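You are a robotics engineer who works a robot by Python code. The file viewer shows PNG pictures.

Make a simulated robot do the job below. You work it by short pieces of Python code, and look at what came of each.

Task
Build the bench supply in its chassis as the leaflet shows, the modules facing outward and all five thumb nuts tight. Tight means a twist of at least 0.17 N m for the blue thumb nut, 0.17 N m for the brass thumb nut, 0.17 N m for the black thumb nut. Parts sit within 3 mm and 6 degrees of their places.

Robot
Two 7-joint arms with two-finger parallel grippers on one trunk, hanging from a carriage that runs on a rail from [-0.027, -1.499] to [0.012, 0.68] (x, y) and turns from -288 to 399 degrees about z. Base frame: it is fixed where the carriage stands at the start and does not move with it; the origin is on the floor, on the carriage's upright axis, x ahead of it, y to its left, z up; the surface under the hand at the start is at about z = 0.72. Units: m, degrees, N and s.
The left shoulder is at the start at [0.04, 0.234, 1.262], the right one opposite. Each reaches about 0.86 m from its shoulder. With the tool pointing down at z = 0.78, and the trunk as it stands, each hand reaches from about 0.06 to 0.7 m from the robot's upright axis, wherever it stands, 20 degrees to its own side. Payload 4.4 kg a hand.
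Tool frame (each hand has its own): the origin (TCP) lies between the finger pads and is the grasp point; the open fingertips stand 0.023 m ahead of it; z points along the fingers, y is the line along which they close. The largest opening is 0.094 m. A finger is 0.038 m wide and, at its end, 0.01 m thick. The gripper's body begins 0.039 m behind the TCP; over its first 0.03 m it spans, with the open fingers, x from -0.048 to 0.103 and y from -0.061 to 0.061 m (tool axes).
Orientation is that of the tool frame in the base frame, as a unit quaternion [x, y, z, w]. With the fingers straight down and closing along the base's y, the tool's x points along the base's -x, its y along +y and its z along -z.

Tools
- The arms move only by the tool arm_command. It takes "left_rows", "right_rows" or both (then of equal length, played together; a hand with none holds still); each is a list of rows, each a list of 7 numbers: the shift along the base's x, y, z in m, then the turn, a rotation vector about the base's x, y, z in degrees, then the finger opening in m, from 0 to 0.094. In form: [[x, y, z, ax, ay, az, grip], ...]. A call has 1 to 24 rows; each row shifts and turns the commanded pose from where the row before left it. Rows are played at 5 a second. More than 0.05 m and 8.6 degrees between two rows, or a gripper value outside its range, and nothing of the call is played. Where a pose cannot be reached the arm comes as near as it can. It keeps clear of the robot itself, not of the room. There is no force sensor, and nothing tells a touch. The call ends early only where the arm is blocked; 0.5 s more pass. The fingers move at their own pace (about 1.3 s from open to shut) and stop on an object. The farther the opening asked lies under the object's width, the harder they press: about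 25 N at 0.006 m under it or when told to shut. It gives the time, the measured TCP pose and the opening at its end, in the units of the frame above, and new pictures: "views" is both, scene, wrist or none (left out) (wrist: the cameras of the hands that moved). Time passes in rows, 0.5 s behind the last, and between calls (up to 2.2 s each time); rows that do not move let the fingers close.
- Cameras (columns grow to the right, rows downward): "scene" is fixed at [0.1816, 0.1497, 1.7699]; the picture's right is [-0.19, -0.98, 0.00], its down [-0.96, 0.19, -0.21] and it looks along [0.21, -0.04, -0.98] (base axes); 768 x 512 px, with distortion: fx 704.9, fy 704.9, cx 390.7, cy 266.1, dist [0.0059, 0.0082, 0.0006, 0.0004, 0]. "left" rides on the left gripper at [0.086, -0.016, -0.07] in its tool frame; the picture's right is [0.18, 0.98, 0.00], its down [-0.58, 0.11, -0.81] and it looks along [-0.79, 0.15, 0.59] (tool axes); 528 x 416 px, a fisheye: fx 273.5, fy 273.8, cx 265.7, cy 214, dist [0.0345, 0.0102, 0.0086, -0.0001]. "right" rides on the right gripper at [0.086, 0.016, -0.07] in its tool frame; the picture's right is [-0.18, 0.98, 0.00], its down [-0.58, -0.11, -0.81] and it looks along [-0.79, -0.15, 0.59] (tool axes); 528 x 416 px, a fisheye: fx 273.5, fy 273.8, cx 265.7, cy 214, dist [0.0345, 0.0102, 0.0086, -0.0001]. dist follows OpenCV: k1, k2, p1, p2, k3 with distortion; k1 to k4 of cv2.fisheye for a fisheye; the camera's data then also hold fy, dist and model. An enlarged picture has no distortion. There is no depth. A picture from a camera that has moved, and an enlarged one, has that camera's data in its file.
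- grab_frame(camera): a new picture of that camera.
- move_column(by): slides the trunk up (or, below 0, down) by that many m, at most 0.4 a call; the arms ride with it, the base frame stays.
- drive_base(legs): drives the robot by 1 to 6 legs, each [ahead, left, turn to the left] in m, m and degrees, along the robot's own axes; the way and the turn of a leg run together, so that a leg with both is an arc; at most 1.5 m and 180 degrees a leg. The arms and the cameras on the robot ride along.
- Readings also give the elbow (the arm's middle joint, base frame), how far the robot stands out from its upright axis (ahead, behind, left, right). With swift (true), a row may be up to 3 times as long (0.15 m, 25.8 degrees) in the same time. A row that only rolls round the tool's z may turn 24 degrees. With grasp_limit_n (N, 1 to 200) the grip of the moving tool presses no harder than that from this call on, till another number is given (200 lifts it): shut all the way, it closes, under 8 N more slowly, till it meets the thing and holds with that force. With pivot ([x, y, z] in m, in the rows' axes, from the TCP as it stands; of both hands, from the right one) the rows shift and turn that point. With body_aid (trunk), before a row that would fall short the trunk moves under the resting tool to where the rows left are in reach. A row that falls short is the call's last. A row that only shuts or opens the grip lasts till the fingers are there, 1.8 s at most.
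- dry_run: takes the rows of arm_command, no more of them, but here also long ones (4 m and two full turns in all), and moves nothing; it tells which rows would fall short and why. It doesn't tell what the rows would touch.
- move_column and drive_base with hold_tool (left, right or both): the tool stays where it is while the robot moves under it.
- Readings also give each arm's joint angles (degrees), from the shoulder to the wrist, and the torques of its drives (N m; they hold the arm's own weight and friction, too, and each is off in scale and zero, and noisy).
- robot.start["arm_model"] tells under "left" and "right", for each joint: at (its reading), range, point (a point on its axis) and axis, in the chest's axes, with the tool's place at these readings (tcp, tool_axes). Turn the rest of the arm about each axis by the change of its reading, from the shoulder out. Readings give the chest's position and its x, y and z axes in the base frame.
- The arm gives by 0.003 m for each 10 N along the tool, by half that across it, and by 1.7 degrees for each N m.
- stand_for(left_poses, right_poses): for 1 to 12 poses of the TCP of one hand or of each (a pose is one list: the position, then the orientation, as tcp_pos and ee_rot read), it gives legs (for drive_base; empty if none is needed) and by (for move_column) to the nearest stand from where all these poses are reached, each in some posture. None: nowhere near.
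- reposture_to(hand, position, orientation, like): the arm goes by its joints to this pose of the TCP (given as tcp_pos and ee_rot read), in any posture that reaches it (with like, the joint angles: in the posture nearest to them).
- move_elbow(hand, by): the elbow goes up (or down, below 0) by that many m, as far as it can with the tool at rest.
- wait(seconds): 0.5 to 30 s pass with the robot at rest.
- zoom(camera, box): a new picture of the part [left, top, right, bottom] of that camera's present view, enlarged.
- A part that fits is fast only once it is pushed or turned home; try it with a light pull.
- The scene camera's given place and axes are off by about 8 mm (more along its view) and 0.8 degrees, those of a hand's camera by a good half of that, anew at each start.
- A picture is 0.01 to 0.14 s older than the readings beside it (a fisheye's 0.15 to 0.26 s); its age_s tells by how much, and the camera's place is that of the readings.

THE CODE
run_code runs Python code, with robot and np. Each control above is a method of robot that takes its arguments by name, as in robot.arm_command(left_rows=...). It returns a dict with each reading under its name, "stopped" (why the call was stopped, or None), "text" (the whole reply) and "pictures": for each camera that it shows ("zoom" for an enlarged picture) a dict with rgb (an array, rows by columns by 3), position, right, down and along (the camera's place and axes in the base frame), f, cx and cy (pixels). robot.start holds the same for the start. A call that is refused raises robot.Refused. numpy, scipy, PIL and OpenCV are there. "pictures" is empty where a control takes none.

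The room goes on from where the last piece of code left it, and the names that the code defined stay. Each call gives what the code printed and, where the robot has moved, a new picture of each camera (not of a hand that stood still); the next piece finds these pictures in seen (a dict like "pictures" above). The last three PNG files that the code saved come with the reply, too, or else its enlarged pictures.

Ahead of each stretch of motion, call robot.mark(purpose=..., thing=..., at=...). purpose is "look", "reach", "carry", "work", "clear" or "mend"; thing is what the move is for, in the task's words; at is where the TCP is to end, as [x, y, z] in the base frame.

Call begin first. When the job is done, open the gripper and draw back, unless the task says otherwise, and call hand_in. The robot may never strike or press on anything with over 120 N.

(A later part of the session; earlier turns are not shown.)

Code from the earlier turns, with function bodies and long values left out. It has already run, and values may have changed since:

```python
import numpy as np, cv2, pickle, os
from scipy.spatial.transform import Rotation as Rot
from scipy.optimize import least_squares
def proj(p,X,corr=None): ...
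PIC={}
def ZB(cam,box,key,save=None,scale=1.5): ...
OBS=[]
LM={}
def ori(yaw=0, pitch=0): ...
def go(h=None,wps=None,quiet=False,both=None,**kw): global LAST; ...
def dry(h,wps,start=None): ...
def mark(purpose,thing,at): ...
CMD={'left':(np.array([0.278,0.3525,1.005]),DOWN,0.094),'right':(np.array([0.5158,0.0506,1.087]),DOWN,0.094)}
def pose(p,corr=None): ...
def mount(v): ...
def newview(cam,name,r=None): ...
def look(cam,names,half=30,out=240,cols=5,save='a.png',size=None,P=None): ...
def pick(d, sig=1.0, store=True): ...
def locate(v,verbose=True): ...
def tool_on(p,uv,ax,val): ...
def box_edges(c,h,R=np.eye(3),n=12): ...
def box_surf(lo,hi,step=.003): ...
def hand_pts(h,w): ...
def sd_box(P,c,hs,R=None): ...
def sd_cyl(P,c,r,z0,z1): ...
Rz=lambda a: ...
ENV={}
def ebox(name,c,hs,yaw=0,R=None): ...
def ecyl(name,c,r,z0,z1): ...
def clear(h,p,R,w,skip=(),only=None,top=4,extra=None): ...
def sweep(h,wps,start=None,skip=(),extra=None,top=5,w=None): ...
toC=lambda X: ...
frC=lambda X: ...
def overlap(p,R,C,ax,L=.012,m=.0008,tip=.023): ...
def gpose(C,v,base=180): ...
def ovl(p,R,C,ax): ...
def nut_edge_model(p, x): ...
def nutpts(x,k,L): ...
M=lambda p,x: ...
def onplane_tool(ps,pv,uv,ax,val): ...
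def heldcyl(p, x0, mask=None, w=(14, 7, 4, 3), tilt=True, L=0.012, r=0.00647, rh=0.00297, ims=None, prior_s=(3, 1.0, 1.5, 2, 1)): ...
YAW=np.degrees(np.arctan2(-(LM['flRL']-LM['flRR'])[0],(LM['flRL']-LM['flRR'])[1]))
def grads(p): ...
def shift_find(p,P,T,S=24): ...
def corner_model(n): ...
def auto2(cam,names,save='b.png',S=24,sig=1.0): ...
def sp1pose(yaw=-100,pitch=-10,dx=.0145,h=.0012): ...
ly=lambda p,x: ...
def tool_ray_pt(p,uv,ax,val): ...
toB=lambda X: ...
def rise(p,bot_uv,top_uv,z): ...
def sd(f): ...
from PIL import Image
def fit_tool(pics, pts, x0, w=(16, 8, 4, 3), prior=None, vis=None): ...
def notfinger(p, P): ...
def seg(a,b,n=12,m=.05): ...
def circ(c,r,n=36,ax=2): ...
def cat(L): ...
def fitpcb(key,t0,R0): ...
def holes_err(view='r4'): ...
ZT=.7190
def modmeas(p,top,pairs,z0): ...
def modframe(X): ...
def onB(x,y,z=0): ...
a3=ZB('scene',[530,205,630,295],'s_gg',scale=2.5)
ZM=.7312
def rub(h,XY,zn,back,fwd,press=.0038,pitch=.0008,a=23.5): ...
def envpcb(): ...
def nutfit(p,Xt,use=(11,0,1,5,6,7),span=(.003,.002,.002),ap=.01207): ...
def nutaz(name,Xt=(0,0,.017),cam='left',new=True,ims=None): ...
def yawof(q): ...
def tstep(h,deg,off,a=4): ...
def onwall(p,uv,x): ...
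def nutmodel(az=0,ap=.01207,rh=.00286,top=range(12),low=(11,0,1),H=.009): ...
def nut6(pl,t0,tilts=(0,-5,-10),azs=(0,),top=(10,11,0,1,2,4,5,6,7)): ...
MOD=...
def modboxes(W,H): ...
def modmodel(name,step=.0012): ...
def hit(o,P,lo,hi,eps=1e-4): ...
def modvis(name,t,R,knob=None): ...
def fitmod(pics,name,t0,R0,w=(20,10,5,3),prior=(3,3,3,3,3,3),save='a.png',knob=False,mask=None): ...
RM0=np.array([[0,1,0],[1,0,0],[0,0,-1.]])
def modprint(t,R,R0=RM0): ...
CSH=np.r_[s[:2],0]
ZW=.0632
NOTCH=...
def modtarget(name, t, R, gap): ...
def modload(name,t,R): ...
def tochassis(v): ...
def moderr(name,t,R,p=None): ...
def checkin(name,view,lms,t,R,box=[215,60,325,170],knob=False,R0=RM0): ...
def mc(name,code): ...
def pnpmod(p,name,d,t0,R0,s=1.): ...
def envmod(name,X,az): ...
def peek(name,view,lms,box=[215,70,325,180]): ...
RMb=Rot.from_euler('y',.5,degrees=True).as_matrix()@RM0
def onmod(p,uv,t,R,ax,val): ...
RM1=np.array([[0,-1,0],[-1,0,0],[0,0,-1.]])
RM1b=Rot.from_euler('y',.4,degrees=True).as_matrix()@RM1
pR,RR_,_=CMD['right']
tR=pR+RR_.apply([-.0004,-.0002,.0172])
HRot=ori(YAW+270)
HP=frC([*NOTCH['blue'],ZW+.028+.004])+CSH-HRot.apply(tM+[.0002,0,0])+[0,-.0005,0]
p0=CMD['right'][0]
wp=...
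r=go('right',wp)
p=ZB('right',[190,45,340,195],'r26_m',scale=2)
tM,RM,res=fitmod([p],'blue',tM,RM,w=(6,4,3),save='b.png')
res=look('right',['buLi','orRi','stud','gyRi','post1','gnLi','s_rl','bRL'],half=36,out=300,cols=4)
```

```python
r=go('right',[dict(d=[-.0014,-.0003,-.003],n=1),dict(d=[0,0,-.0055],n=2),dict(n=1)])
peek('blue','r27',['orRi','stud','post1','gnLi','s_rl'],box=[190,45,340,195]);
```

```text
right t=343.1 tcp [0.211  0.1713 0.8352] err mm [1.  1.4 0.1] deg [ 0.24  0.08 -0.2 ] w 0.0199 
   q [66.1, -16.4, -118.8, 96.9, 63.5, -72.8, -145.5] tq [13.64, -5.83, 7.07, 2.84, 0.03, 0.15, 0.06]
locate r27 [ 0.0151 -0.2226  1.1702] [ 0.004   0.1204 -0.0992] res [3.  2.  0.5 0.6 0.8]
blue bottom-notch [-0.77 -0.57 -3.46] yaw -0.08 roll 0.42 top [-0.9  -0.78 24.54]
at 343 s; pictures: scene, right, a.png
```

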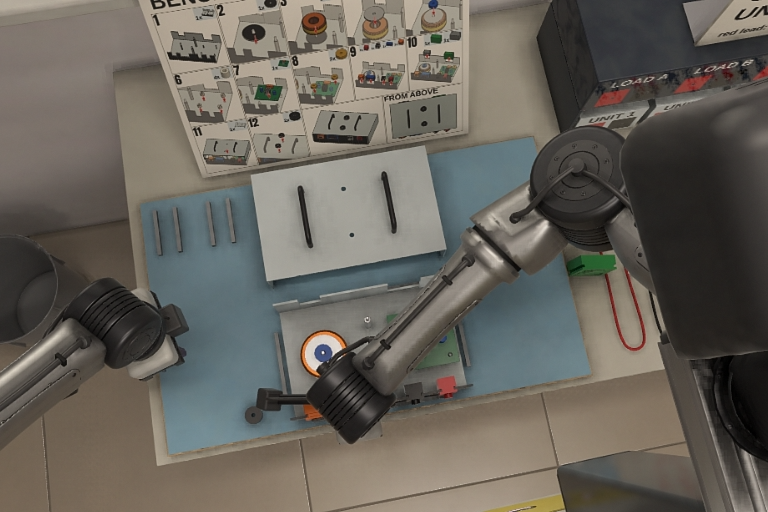

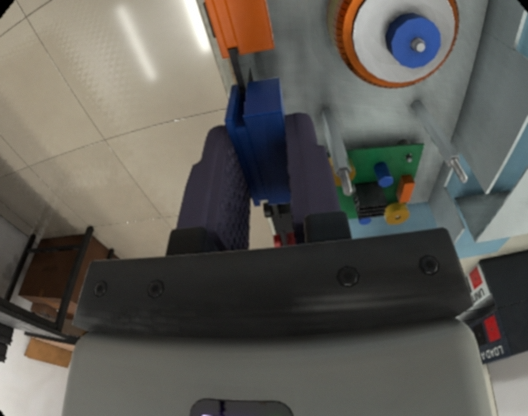

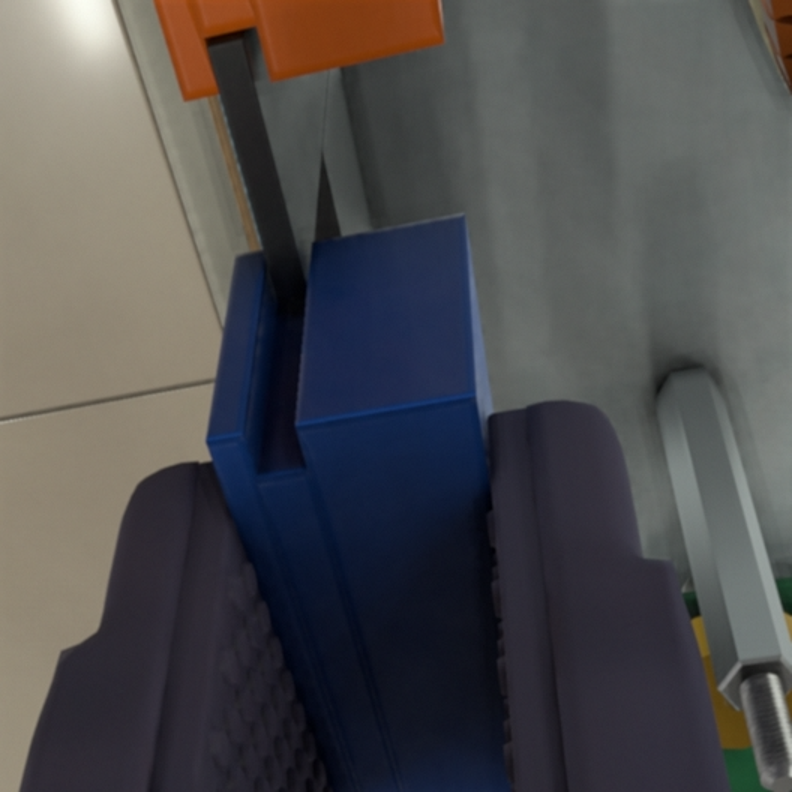

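```python
r=go('right',[dict(d=[.0004,.0003,-.022],n=4),dict(d=[0,0,-.0058],n=2),dict(n=1)])
peek('blue','r28',['stud','post1','gnLi','s_rl','buLi'],box=[190,45,340,195]);
envmod('blue',frC([*NOTCH['blue'],ZW]),YAW+180)
X,h=modmeas(a3,[(834,283),(599,542),(814,265),(579,524),(788,292),(757,264),(601,494),(572,469),(780,236),(547,494),(682,149),(445,407)],[((384,476),(445,407)),((484,562),(547,494)),((534,608),(599,542))],ZM)
GRY=modframe(X)
def pnpw(name,obs,t0,R0,freedim=False):
    def f(x):
        if freedim: MOD[name]=(x[6],x[7])
        R=Rot.from_rotvec(x[3:6]).as_matrix()@R0; r=[]
        for p,d,s in obs: r.append((proj(p,np.array([mc(name,k) for k in d])@R.T+t0+x[:3])-np.array(list(d.values()))*s).ravel())
        return np.concatenate(r)
    x0=np.r_[np.zeros(6),MOD[name]] if freedim else np.zeros(6)
    o=least_squares(f,x0,x_scale=([1,1,1,30,30,30,1,1])[:len(x0)],loss='soft_l1',f_scale=2); f(o.x); print('rms',np.sqrt(np.mean(o.fun**2)).round(2),MOD[name]); return t0+o.x[:3],Rot.from_rotvec(o.x[3:6]).as_matrix()@R0
Image.fromarray(np.hstack([PIC['r14_green']['rgb'],PIC['r19_green']['rgb']])).save('b.png')
```

```text
right t=344.6 tcp [0.2106 0.1711 0.8116] err mm [0.2 0.9 4.3] deg [ 0.    0.16 -0.2 ] w 0.0199 
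   q [60.9, -15.3, -118.3, 93.3, 59.7, -74.0, -148.7] tq [12.13, -5.45, 5.13, 2.58, -0.15, 0.34, 0.04]
locate r28 [-0.3183 -0.5936  0.438 ] [ 0.0004 -0.0027 -0.0344] res [0.8 0.8 0.6 0.8 0.9]
blue bottom-notch [ -0.62   0.49 -28.23] yaw -0.2 roll 0.16 top [-0.72  0.42 -0.23]
heights [28.3 28.4 28.3]
face centre top [ 0.3908 -0.1737  0.7595] face az -145.1 -144.6
[[-0.0, 19.1], [0.0, -19.1], [-2.8, 19.1], [-2.7, -19.0], [-2.9, 15.0], [-7.2, 15.1], [-3.1, -15.0], [-7.1, -15.0], [-7.4, 19.1], [-7.2, -18.8], [-20.9, 19.3], [-21.0, -19.0]]
at 345 s; pictures: scene, right, a.png
```

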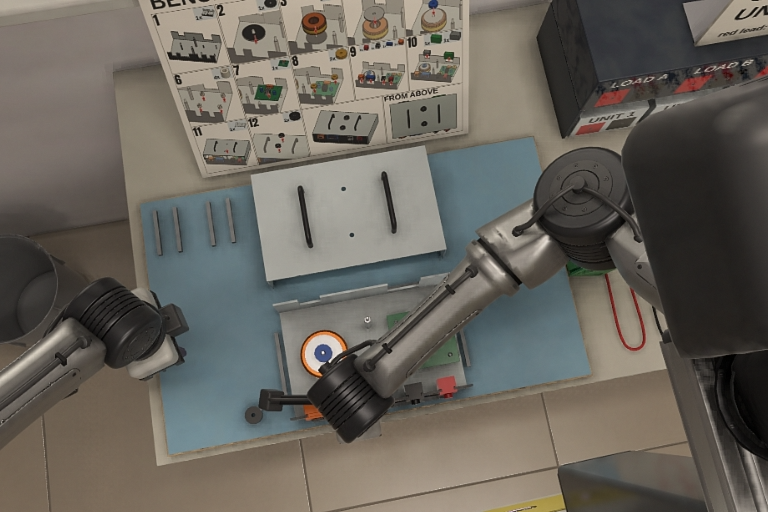

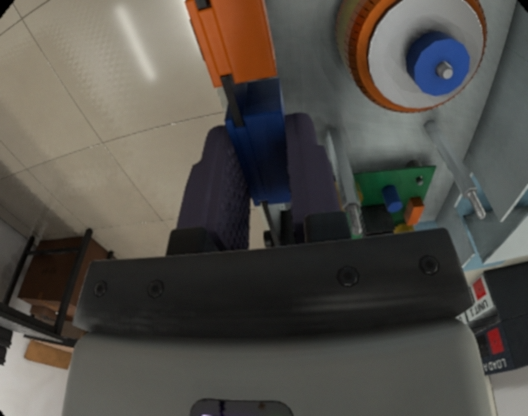

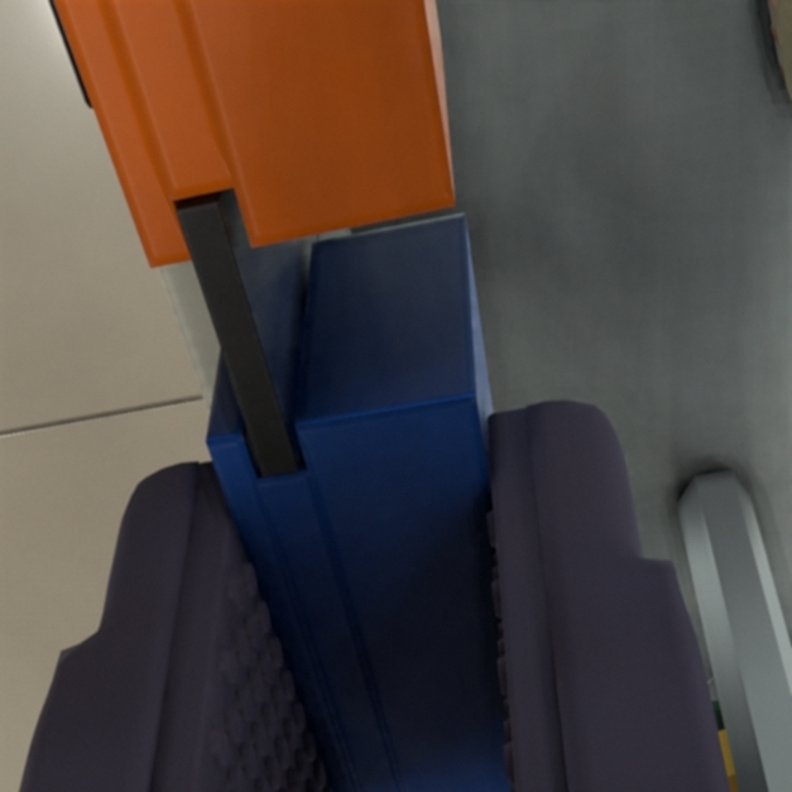

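```python
tG,RG=pnpw('green',[(a3,{'B-':(972,713),'B+':(1452,708),'b-':(988,847),'bn-':(1024,846),'fn-':(1028,885),'f-':(993,888),'F-':(996,917),'b+':(1469,839),'bn+':(1436,841),'fn+':(1440,881),'f+':(1476,880),'F+':(1479,908),'B-_':(768,818),'b-_':(784,949),'f-_':(787,988),'F-_':(790,1015)},1)],np.array([.34,-.205,.772]),Rz(170))
print(tG,Rot.from_matrix(RG).as_euler('ZYX',degrees=True),[ (k,(tG+RG@mc('green',k)).round(4)) for k in ['F-_','B-_','F+_','B+_']])
ENV.pop('m_green'); ebox('m_green',tG+RG@[-.0055,0,-.024],(.0106,.027,.024),R=RG)
azY=GRY[1]%360; envmod('grey',GRY[0]-Rz(azY)@[.0051,0,0],azY)
cY=GRY[0]-Rz(azY)@[.0106,0,0]; HY=cY+[0,0,.016+.018]; RY=ori(azY-90)
p0=CMD['right'][0]
wp=[dict(g=.030,n=1),dict(d=[0,0,.03],n=1),dict(p=[p0[0]+.004,p0[1]-.012,.865],R=ori(261),g=.034,n=1),dict(p=[.28,.04,.868],R=ori(203)),dict(p=[HY[0]-.012,HY[1]+.022,.84],R=ori(133)),dict(p=HY+[0,0,.022],R=RY,n=1),dict(p=HY,n=1),dict(n=2)]
sweep('right',wp,top=6,skip=('m_blue',)); print(HY)
dry('right',wp+[dict(p=[.37,.0,.87],R=ori(190)),dict(p=[.358,.209,.85],R=ori(268.9)),dict(d=[0,0,-.04])])
Image.fromarray(np.hstack([PIC['r14_green']['rgb'],PIC['r19_green']['rgb']])).save('b.png')
```

```text
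rms 0.88 (0.054, 0.048)
[ 0.3336 -0.2133  0.7609] [171.7336  -0.0989 -10.4299] [('F-_', array([ 0.3335, -0.1776,  0.7186])), ('B-_', array([ 0.3545, -0.1807,  0.7185])), ('F+_', array([ 0.3259, -0.2302,  0.7088])), ('B+_', array([ 0.3468, -0.2332,  0.7087]))]
[(8.9, 'finger', 'front', 0), (11.9, 'finger', 'm_grey', 21), (13.9, 'finger', 'post2b', 0), (14.6, 'finger', 'post2', 0), (21.6, 'finger', 'toroid', 0), (22.7, 'finger', 'm_orange', 0)] rows 24
[ 0.3995 -0.1676  0.7935]
every row is in reach
at 345 s; pictures: scene
```

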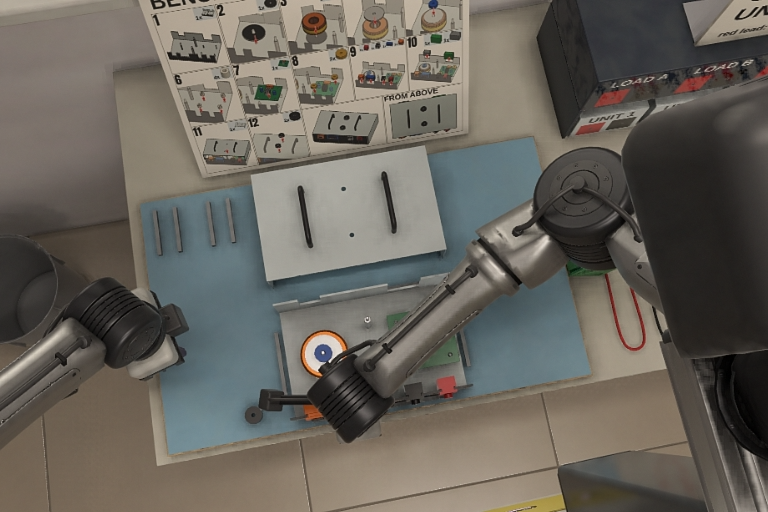

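```python
o=pose(a3)[0]; s=(ZT-o[2])/((tG+RG@mc('green','F+_'))[2]-o[2]); tG=o+(tG-o)*s; print(tG,s)
ENV.pop('m_green'); ebox('m_green',tG+RG@[-.0055,0,-.024],(.0106,.027,.024),R=RG)
print(clear('right',HY-[0,0,.018],RY,.034,skip=('m_grey',)))
mark('reach','grey module',HY)
r=go('right',wp)
newview('right','r29'); p=ZB('right',[205,45,335,175],'r29_m',scale=2)
tM,RM,res=fitmod([p],'grey',np.array([0,.0055,.033]),RMb,w=(30,14,6,3)); modprint(tM,RM); print(res)
```

```text
[ 0.3321 -0.2098  0.7706] 0.9902919813540723
[(18.0, 'finger', 'm_green'), (21.4, 'finger', 'mat'), (23.0, 'finger', 'wood'), (33.3, 'finger', 'table')]
right t=350.0 tcp [ 0.4009 -0.1666  0.7922] err mm [ 1.4  1.  -1.3] deg [-0.   -0.26  0.13] w 0.0343 
   q [50.7, 39.5, -91.7, 104.6, 52.5, -73.1, -54.0] tq [15.97, 4.19, 5.99, 4.65, 0.03, -0.06, 0.05]
module in tool [ 0.58  7.2  31.3 ] rot [0.26 0.39 0.36]
0.8040375750947786
at 350 s; pictures: scene, right, a.png
```

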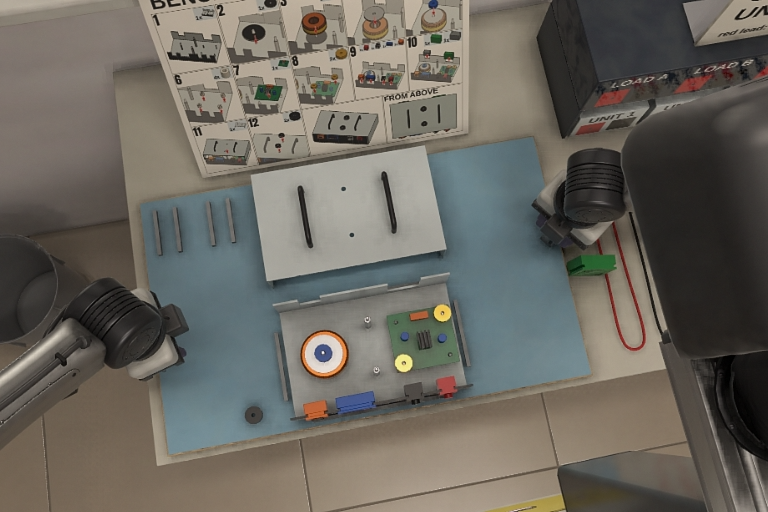

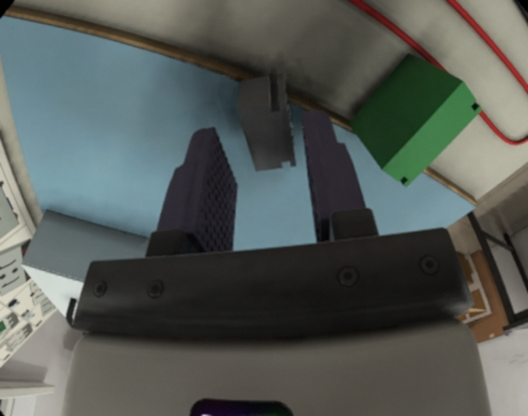

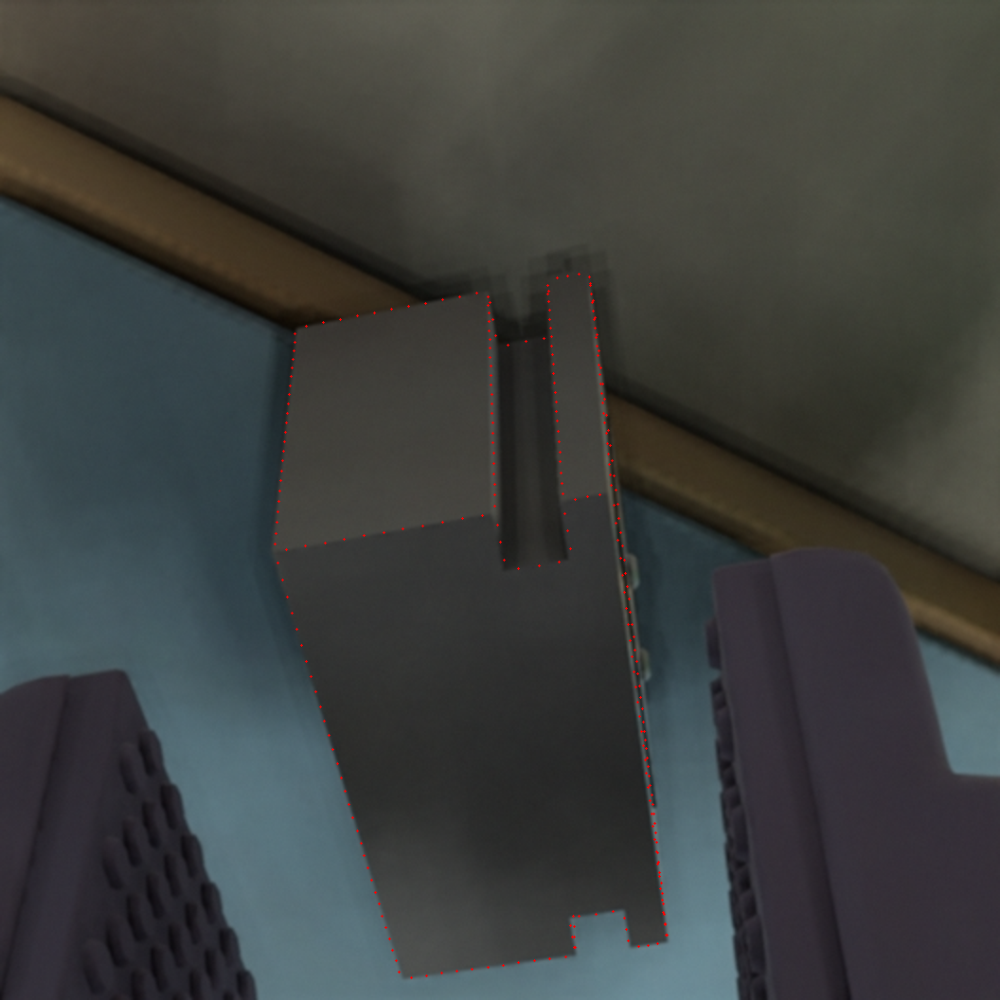

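```python
pR,RR_,_=CMD['right']; tR=pR+RR_.apply([.0004,.0016,.0156])
mark('reach','grey module',tR)
r=go('right',[dict(p=tR,n=2),dict(n=1),dict(g=.010,n=1)]); assert .019<r['right_width']<.0225
newview('right','r30'); p=ZB('right',[200,55,340,195],'r30_m',scale=2)
tM,RM,res=fitmod([p],'grey',np.array([0,.0053,.0157]),RMb,w=(25,12,6,3),save='c.png'); modprint(tM,RM); print(res)
ZB('right',[350,40,520,210],'r30_green',scale=2)
HRot=ori(YAW+270); HP=frC([*NOTCH['grey'],ZW+.028+.003])+CSH-HRot.apply(tM+[.0002,0,0])+[-.0005,-.0005,0]
p0=CMD['right'][0]
wp=[dict(d=[0,0,.035],n=1),dict(p=[p0[0]-.004,p0[1]+.012,.85],R=ori(133.5),n=1),dict(p=[.378,-.04,.874],R=ori(184),n=6),dict(p=[.362,.11,.876],R=ori(234.5),n=6),dict(p=[HP[0],HP[1]-.012,.868],R=ori(263),n=4),dict(p=HP+[0,0,.012],R=HRot,n=1),dict(p=HP,n=1),dict(n=2)]
sweep('right',wp,extra=modload('grey',tM,RM),w=.0203,skip=('table','mat','wood','m_grey'),top=5); dry('right',wp)
```

```text
right t=351.7 tcp [ 0.3986 -0.1692  0.7776] err mm [ 0.2 -0.4 -0.3] deg [ 0.15 -0.21  0.13] w 0.0202 
   q [49.5, 39.1, -92.2, 102.9, 51.5, -71.5, -54.6] tq [15.89, 4.02, 5.92, 4.5, 0.16, -0.02, 0.05]
module in tool [ 0.38  5.42 16.48] rot [ 0.7  -0.29  0.14]
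0.5078885936963771
[(4.4, 'load', 'rear', 19), (25.2, 'finger', 'rear', 19), (26.9, 'finger', 'm_green', 0), (27.7, 'load', 'post1', 15), (33.1, 'load', 'lid', 19)] rows 22
every row is in reach
at 352 s; pictures: scene, right, c.png
```

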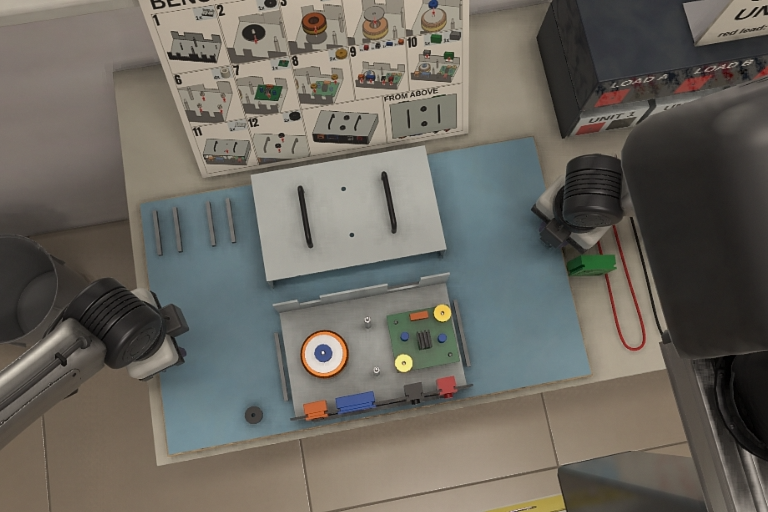

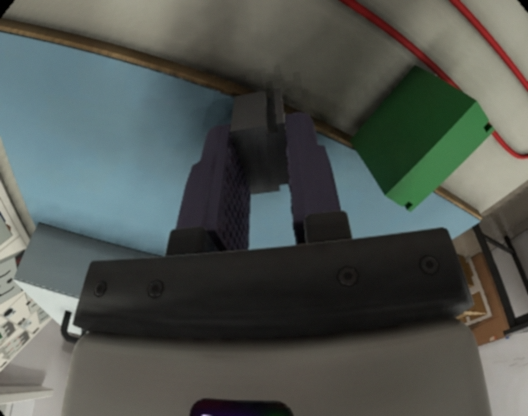

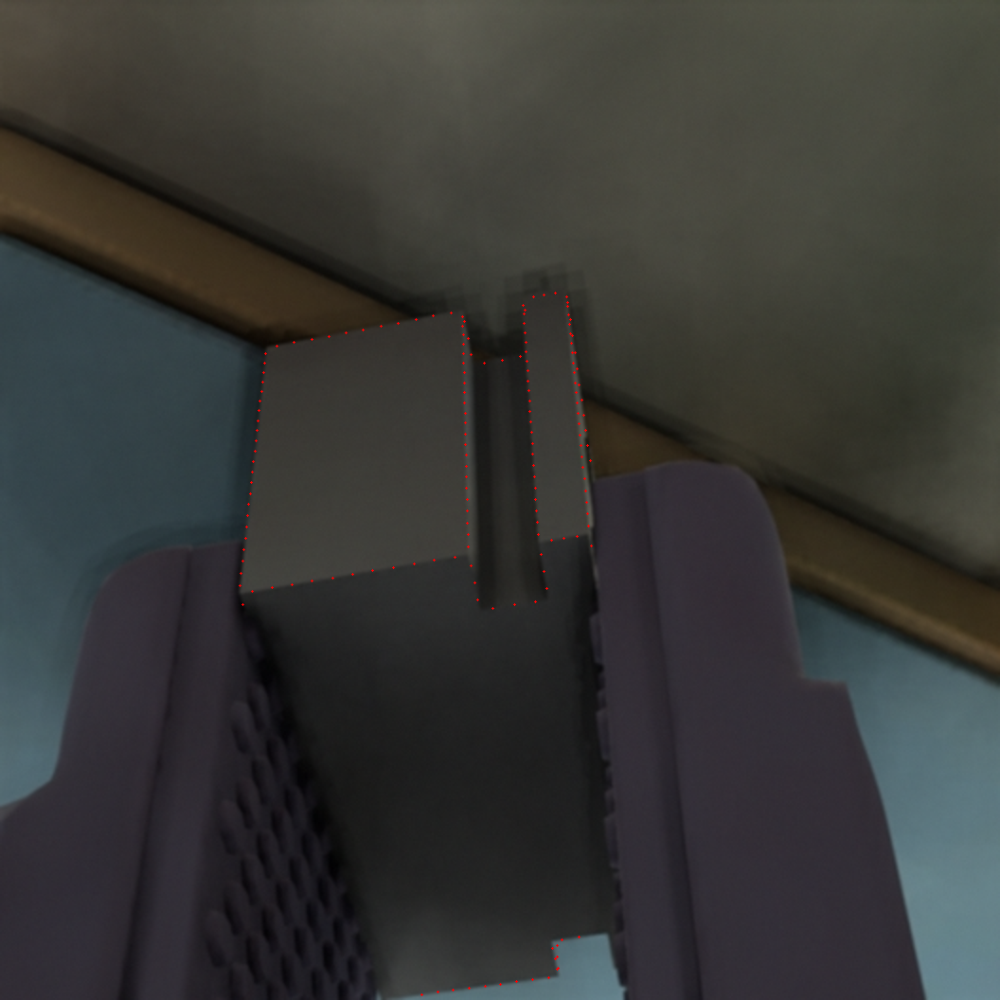

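```python
mark('carry','grey module',HP)
r=go('right',wp)
newview('right','r31'); tochassis('r31'); p=ZB('right',[200,55,340,195],'r31_m',scale=2)
tM,RM,res=fitmod([p],'grey',tM,RM,w=(8,5,3),save='b.png'); modprint(tM,RM); print(res)
res=look('right',['gyLi','wRLi','stud','post1','post2','buRi','s_rl','bRL'],half=36,out=300,cols=4)
```

```text
right t=356.2 tcp [0.3563 0.2078 0.8452] err mm [-0.8  0.9  1. ] deg [-0.08  0.24 -0.12] w 0.0202 
   q [68.6, -16.9, -111.4, 72.7, 74.1, -70.5, -172.6] tq [17.71, -4.93, 7.67, 2.15, 0.04, 0.02, 0.05]
module in tool [ 0.3   5.42 16.62] rot [ 0.75 -0.29  0.07]
0.5995124155354674
at 356 s; pictures: scene, right, b.png, a.png
```

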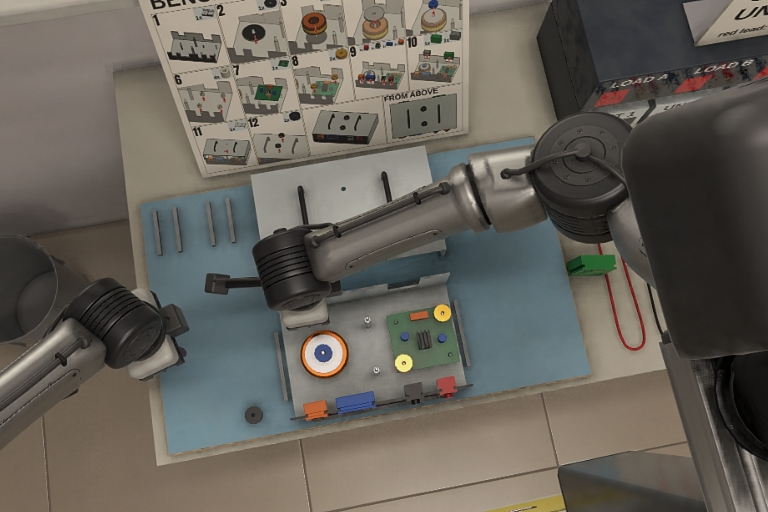

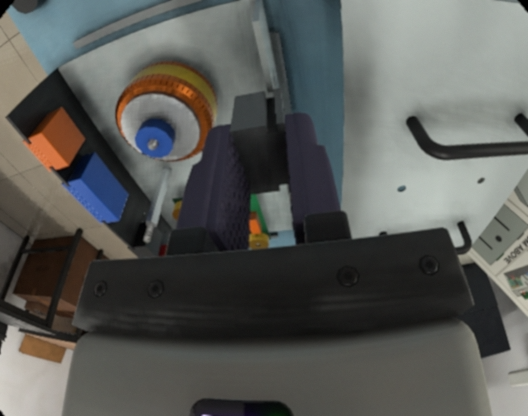

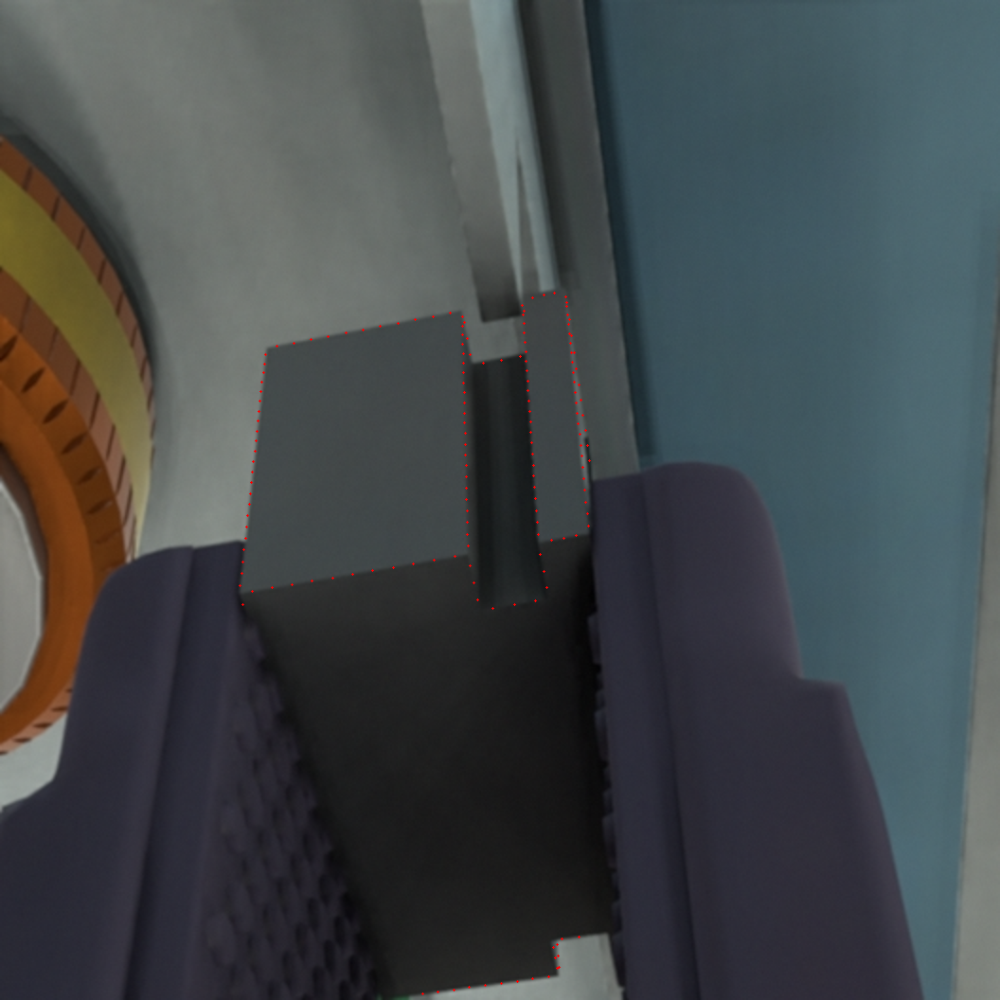

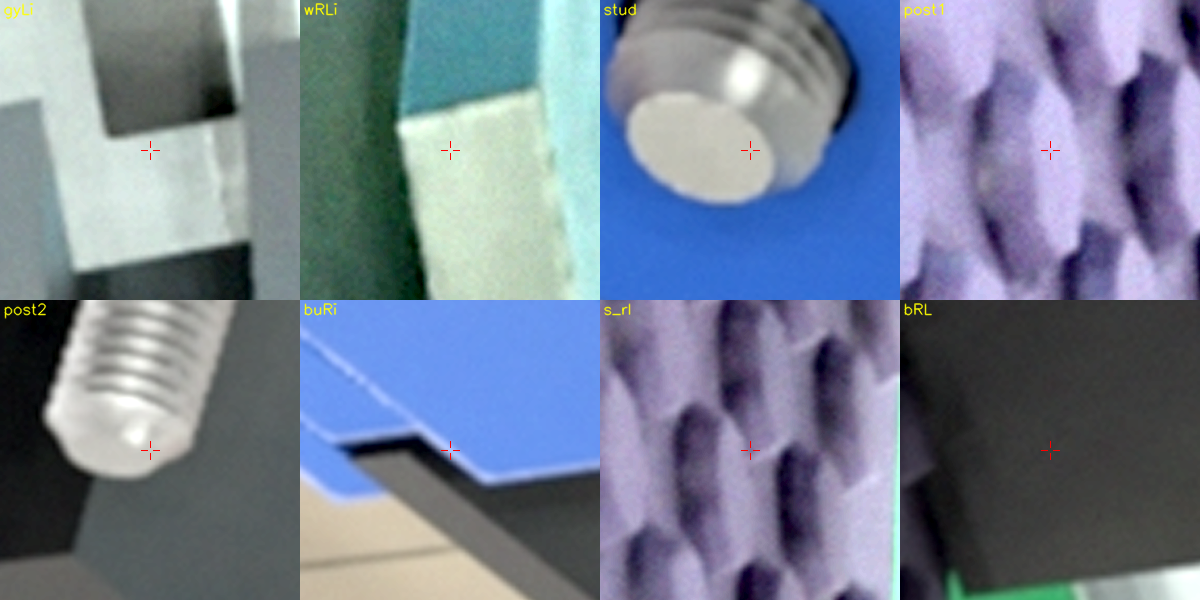

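```python
pick({'gyLi':(108,140),'wRLi':(399,121),'stud':(700,148),'post2':(113,452),'buRi':(405,448)})
locate('r31'); e,yw,rl=moderr('grey',tM,RM)
ZB('right',[385,85,528,228],'r31_lid',scale=2,save='b.png')
LM['wFLi']=frC([-.0769,.1246,ZW]); LM['flFL']=frC([-.0769,.1246,.0004]); OBS[:]=[o for o in OBS if o[0] not in('wFLi','flFL')]
res=look('right',['wFLi','flFL','orLi','flRL'],half=36,out=300,cols=4)
```

```text
locate r31 [ 0.6684 -0.6042 -0.3838] [-0.0102  0.0895  0.0049] res [0.6 0.7 0.9 0.4 1.1]
grey bottom-notch [-0.43 -0.71  3.2 ] yaw -0.1 roll -0.37 top [ 0.   -0.53 31.2 ]
at 356 s; pictures: b.png, a.png
```

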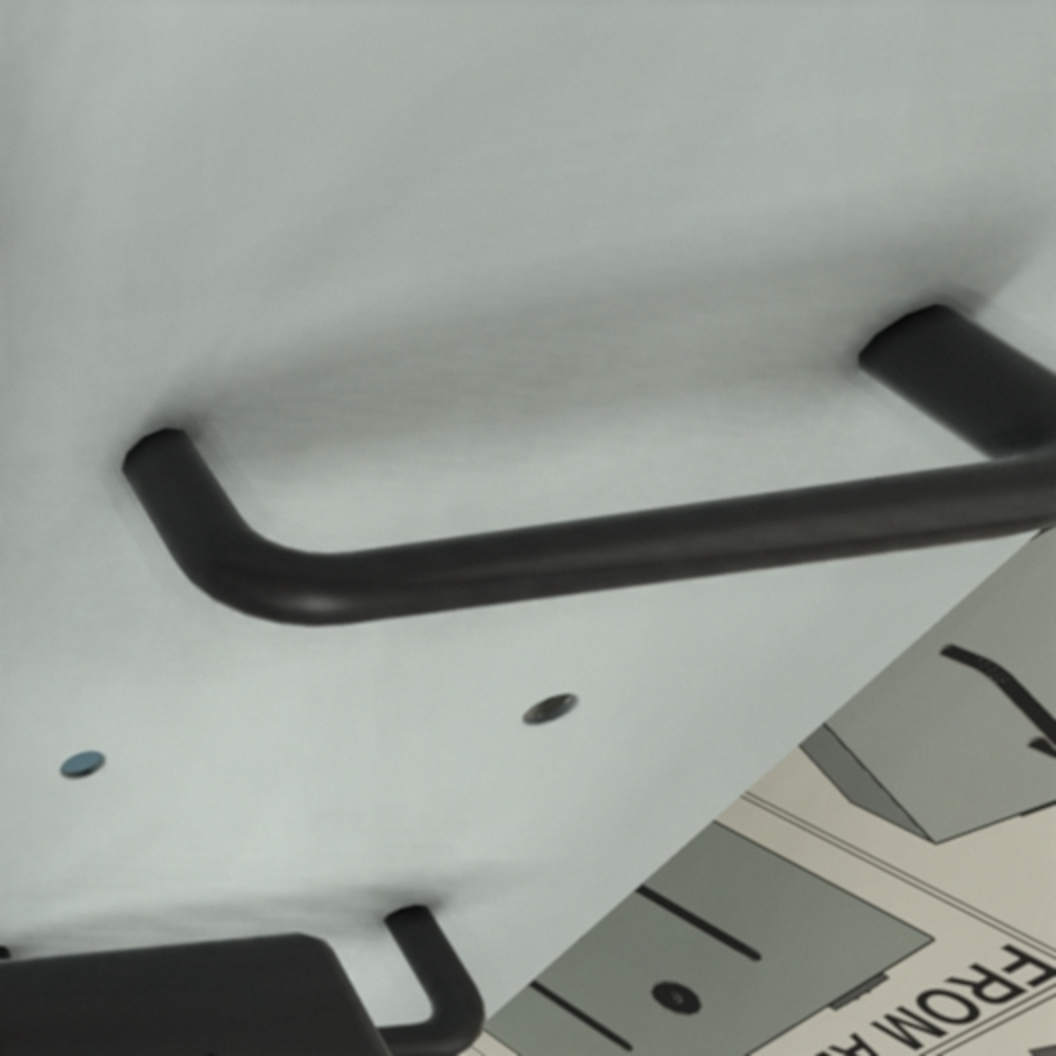

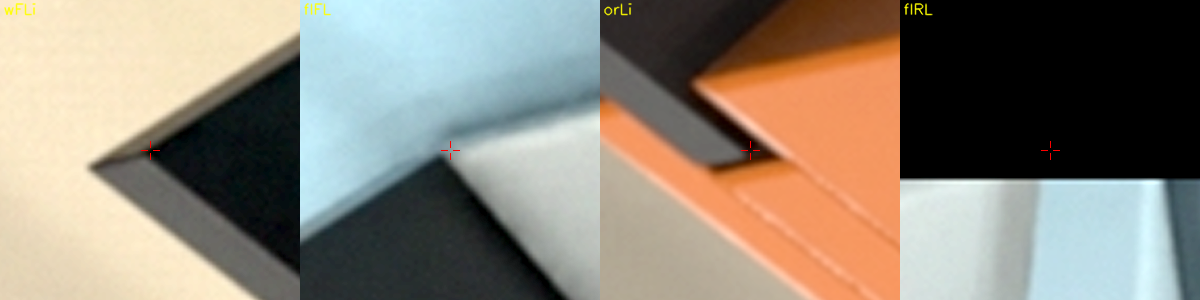

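```python
pick({'wFLi':(146,154),'flFL':(442,153),'orLi':(747,158)}); locate('r31'); e,yw,rl=moderr('grey',tM,RM)
r=go('right',[dict(d=[-.9*e[0],-.85*e[1],-.0015],n=1),dict(d=[0,0,-.005],n=2),dict(n=1)])
peek('grey','r32',['wRLi','stud','wFLi','flFL'],box=[200,55,340,195]);
```

```text
locate r31 [ 0.6322 -0.5776 -0.4591] [-0.0296  0.0991  0.0386] res [0.6 0.6 0.5 0.6 1.3 0.3 0.7 0.9]
grey bottom-notch [-0.43 -0.74  3.16] yaw -0.12 roll -0.4 top [-0.01 -0.54 31.15]
right t=357.4 tcp [0.358  0.2083 0.8377] err mm [0.5 0.7 0. ] deg [-0.08  0.24 -0.12] w 0.0202 
   q [69.2, -17.8, -113.8, 71.5, 75.8, -68.3, -172.6] tq [17.9, -5.6, 7.25, 2.21, 0.04, 0.05, 0.06]
dropped wRLi 5.9
locate r32 [-0.2263 -1.5838  0.7188] [-0.0752  0.0141 -0.0502] res [0.6 1.3 0.5]
grey bottom-notch [-0.54 -0.3  -3.32] yaw -0.2 roll -0.41 top [-0.07 -0.1  24.67]
at 357 s; pictures: scene, right, a.png
```

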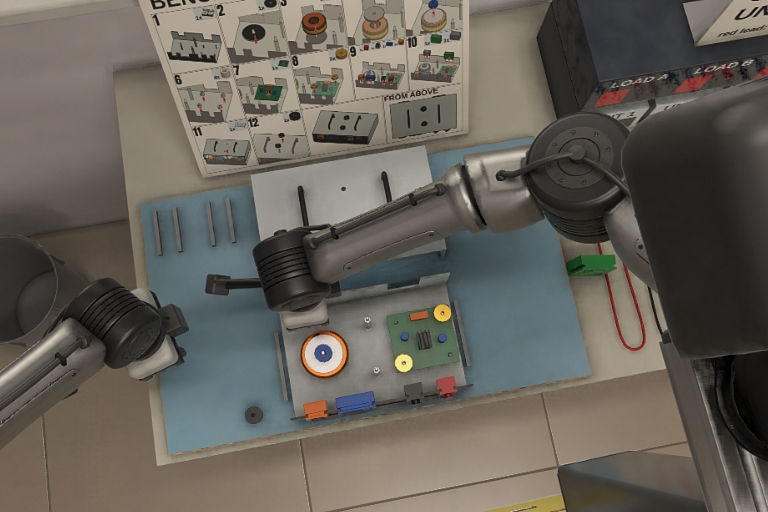

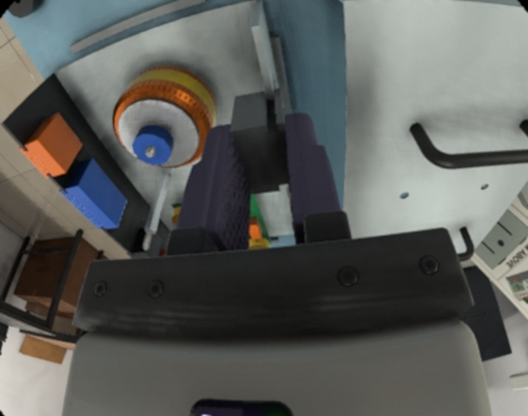

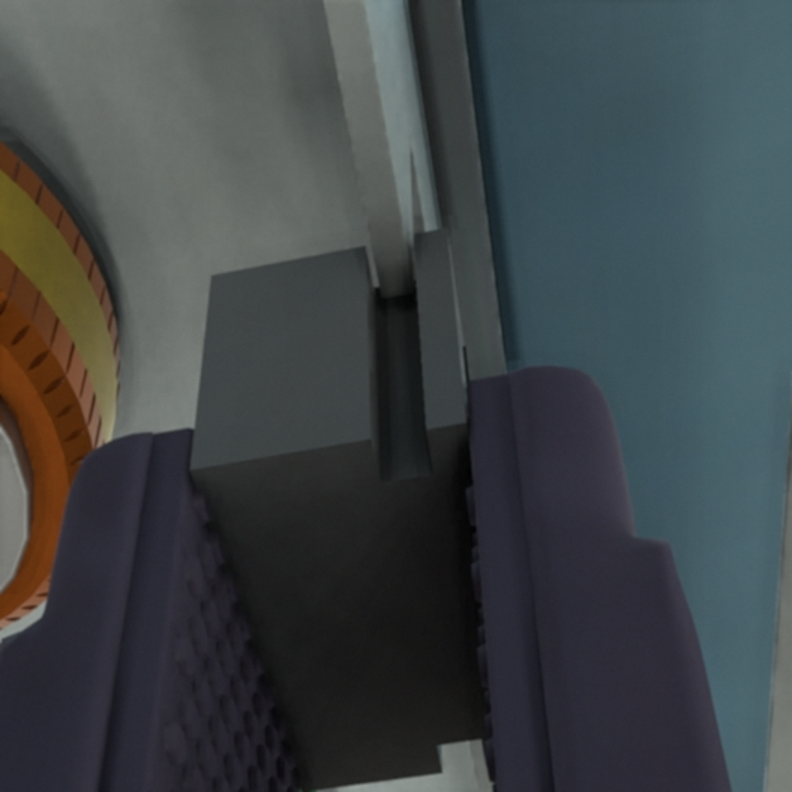

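```python
w=[dict(d=[0,0,-.022],n=4),dict(d=[0,0,-.0058],n=2),dict(n=1)]
dry('right',w)
r=go('right',w)
peek('grey','r33',['gyLi','wRLi','stud','wFLi','flFL'],box=[200,55,340,195]);
envmod('grey',frC([*NOTCH['grey'],ZW]),YAW)
p0=CMD['right'][0]
for RMx,nm in ((RM1,'RM1'),(RM0,'RM0')):
    Rh=Rot.from_matrix(RG@RMx.T); HG=tG+RG@[-.0055,0,.014+.02]
    mid=[dict(p=[.345,-.03,.875],R=ori(262))] if nm=='RM1' else [dict(p=[.345,-.03,.875],R=ori(170))]
    wp=[dict(d=[0,0,.05])]+mid+[dict(p=HG+RG@[0,0,.025],R=Rh),dict(p=HG-RG@[0,0,.02])]
    print(nm,HG); dry('right',wp+[dict(p=[.345,-.05,.89],R=ori(175)),dict(p=[.356,.074,.87],R=ori(88.9 if nm=='RM1' else 268.9)),dict(d=[0,0,-.06])])
```

```text
every row is in reach
right t=358.8 tcp [0.3575 0.2086 0.8146] err mm [-0.   1.   4.7] deg [ 0.16  0.16 -0.04] w 0.0202 
   q [74.8, -23.3, -127.1, 67.8, 87.9, -56.2, -172.5] tq [15.68, -3.21, 3.96, -0.21, 0.01, 0.17, 0.1]
dropped wFLi 4.7
locate r33 [ 0.3    -0.9701 -0.0865] [-0.0063  0.0039  0.0596] res [0.2 1.2 0.6 0.6]
grey bottom-notch [ -0.05   0.47 -28.19] yaw -0.19 roll -0.25 top [ 0.39  0.59 -0.2 ]
RM1 [ 0.3367 -0.2167  0.804 ]
every row is in reach
RM0 [ 0.3367 -0.2167  0.804 ]
every row is in reach
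at 359 s; pictures: scene, right, a.png
```

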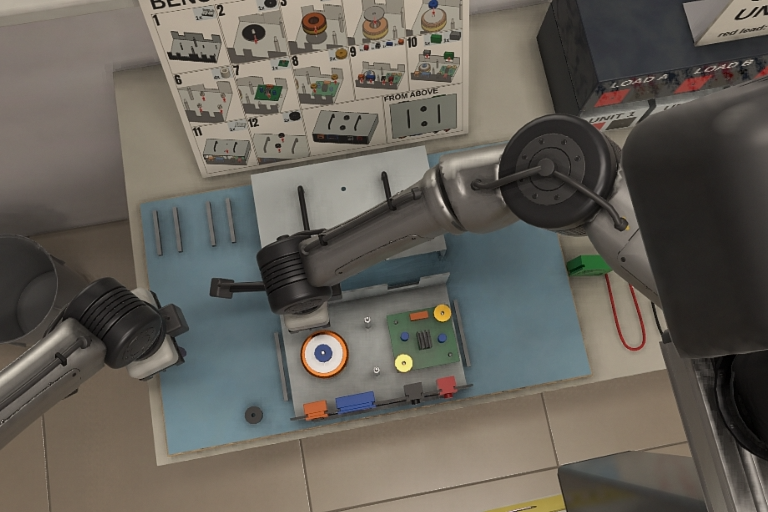

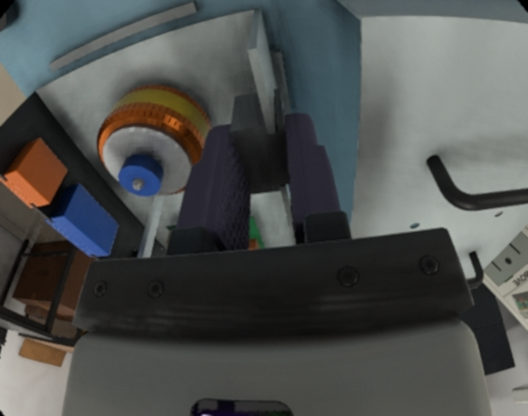

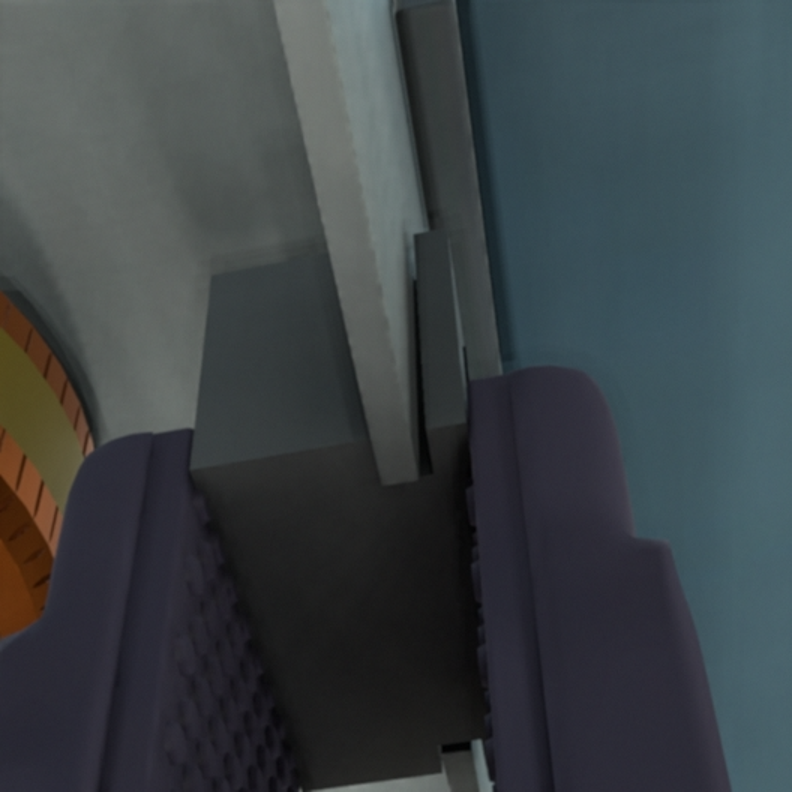

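```python
RHG=Rot.from_matrix(RG@RM1.T); HG=tG+RG@[-.0055,0,.0168+.018]
wp=[dict(g=.030,n=1),dict(d=[0,0,.03],n=1),dict(p=[p0[0],p0[1]-.03,.862],R=ori(267),g=.036,n=1),dict(p=[.348,-.03,.868],R=ori(262,3)),dict(p=HG+RG@[0,0,.04]+[0,.025,0],R=RHG),dict(p=HG+RG@[0,0,.02],n=1),dict(p=HG,n=1),dict(n=2)]
sweep('right',wp,top=6,skip=('m_grey',)); dry('right',wp)
mark('reach','green module',HG)
r=go('right',wp); print(r['right_elbow'])
newview('right','r34'); p=ZB('right',[185,25,345,185],'r34_m',scale=2)
tM,RM,res=fitmod([p],'green',np.array([0,-.0055,.034]),RM1b,w=(30,14,6,3)); modprint(tM,RM,RM1); print(res)
```

```text
[(7.9, 'finger', 'rear', 0), (13.1, 'finger', 'm_green', 15), (16.5, 'finger', 'lid', 0), (17.9, 'finger', 'toroid', 0), (28.6, 'finger', 'post1', 3), (33.4, 'finger', 'bluenut', 0)] rows 18
every row is in reach
right t=363.3 tcp [ 0.3374 -0.2149  0.806 ] err mm [0.7 1.9 1.2] deg [-0.29 -0.24  0.28] w 0.0364 
   q [81.0, 43.7, -137.6, 118.0, 47.8, -39.0, -167.5] tq [14.75, 1.57, 5.05, 2.79, 0.08, 0.21, 0.08]
[0.3159, -0.4772, 1.1942]
module in tool [-0.92 -6.39 35.61] rot [0.4  0.74 0.13]
0.2002353499866592
at 363 s; pictures: scene, right, a.png
```

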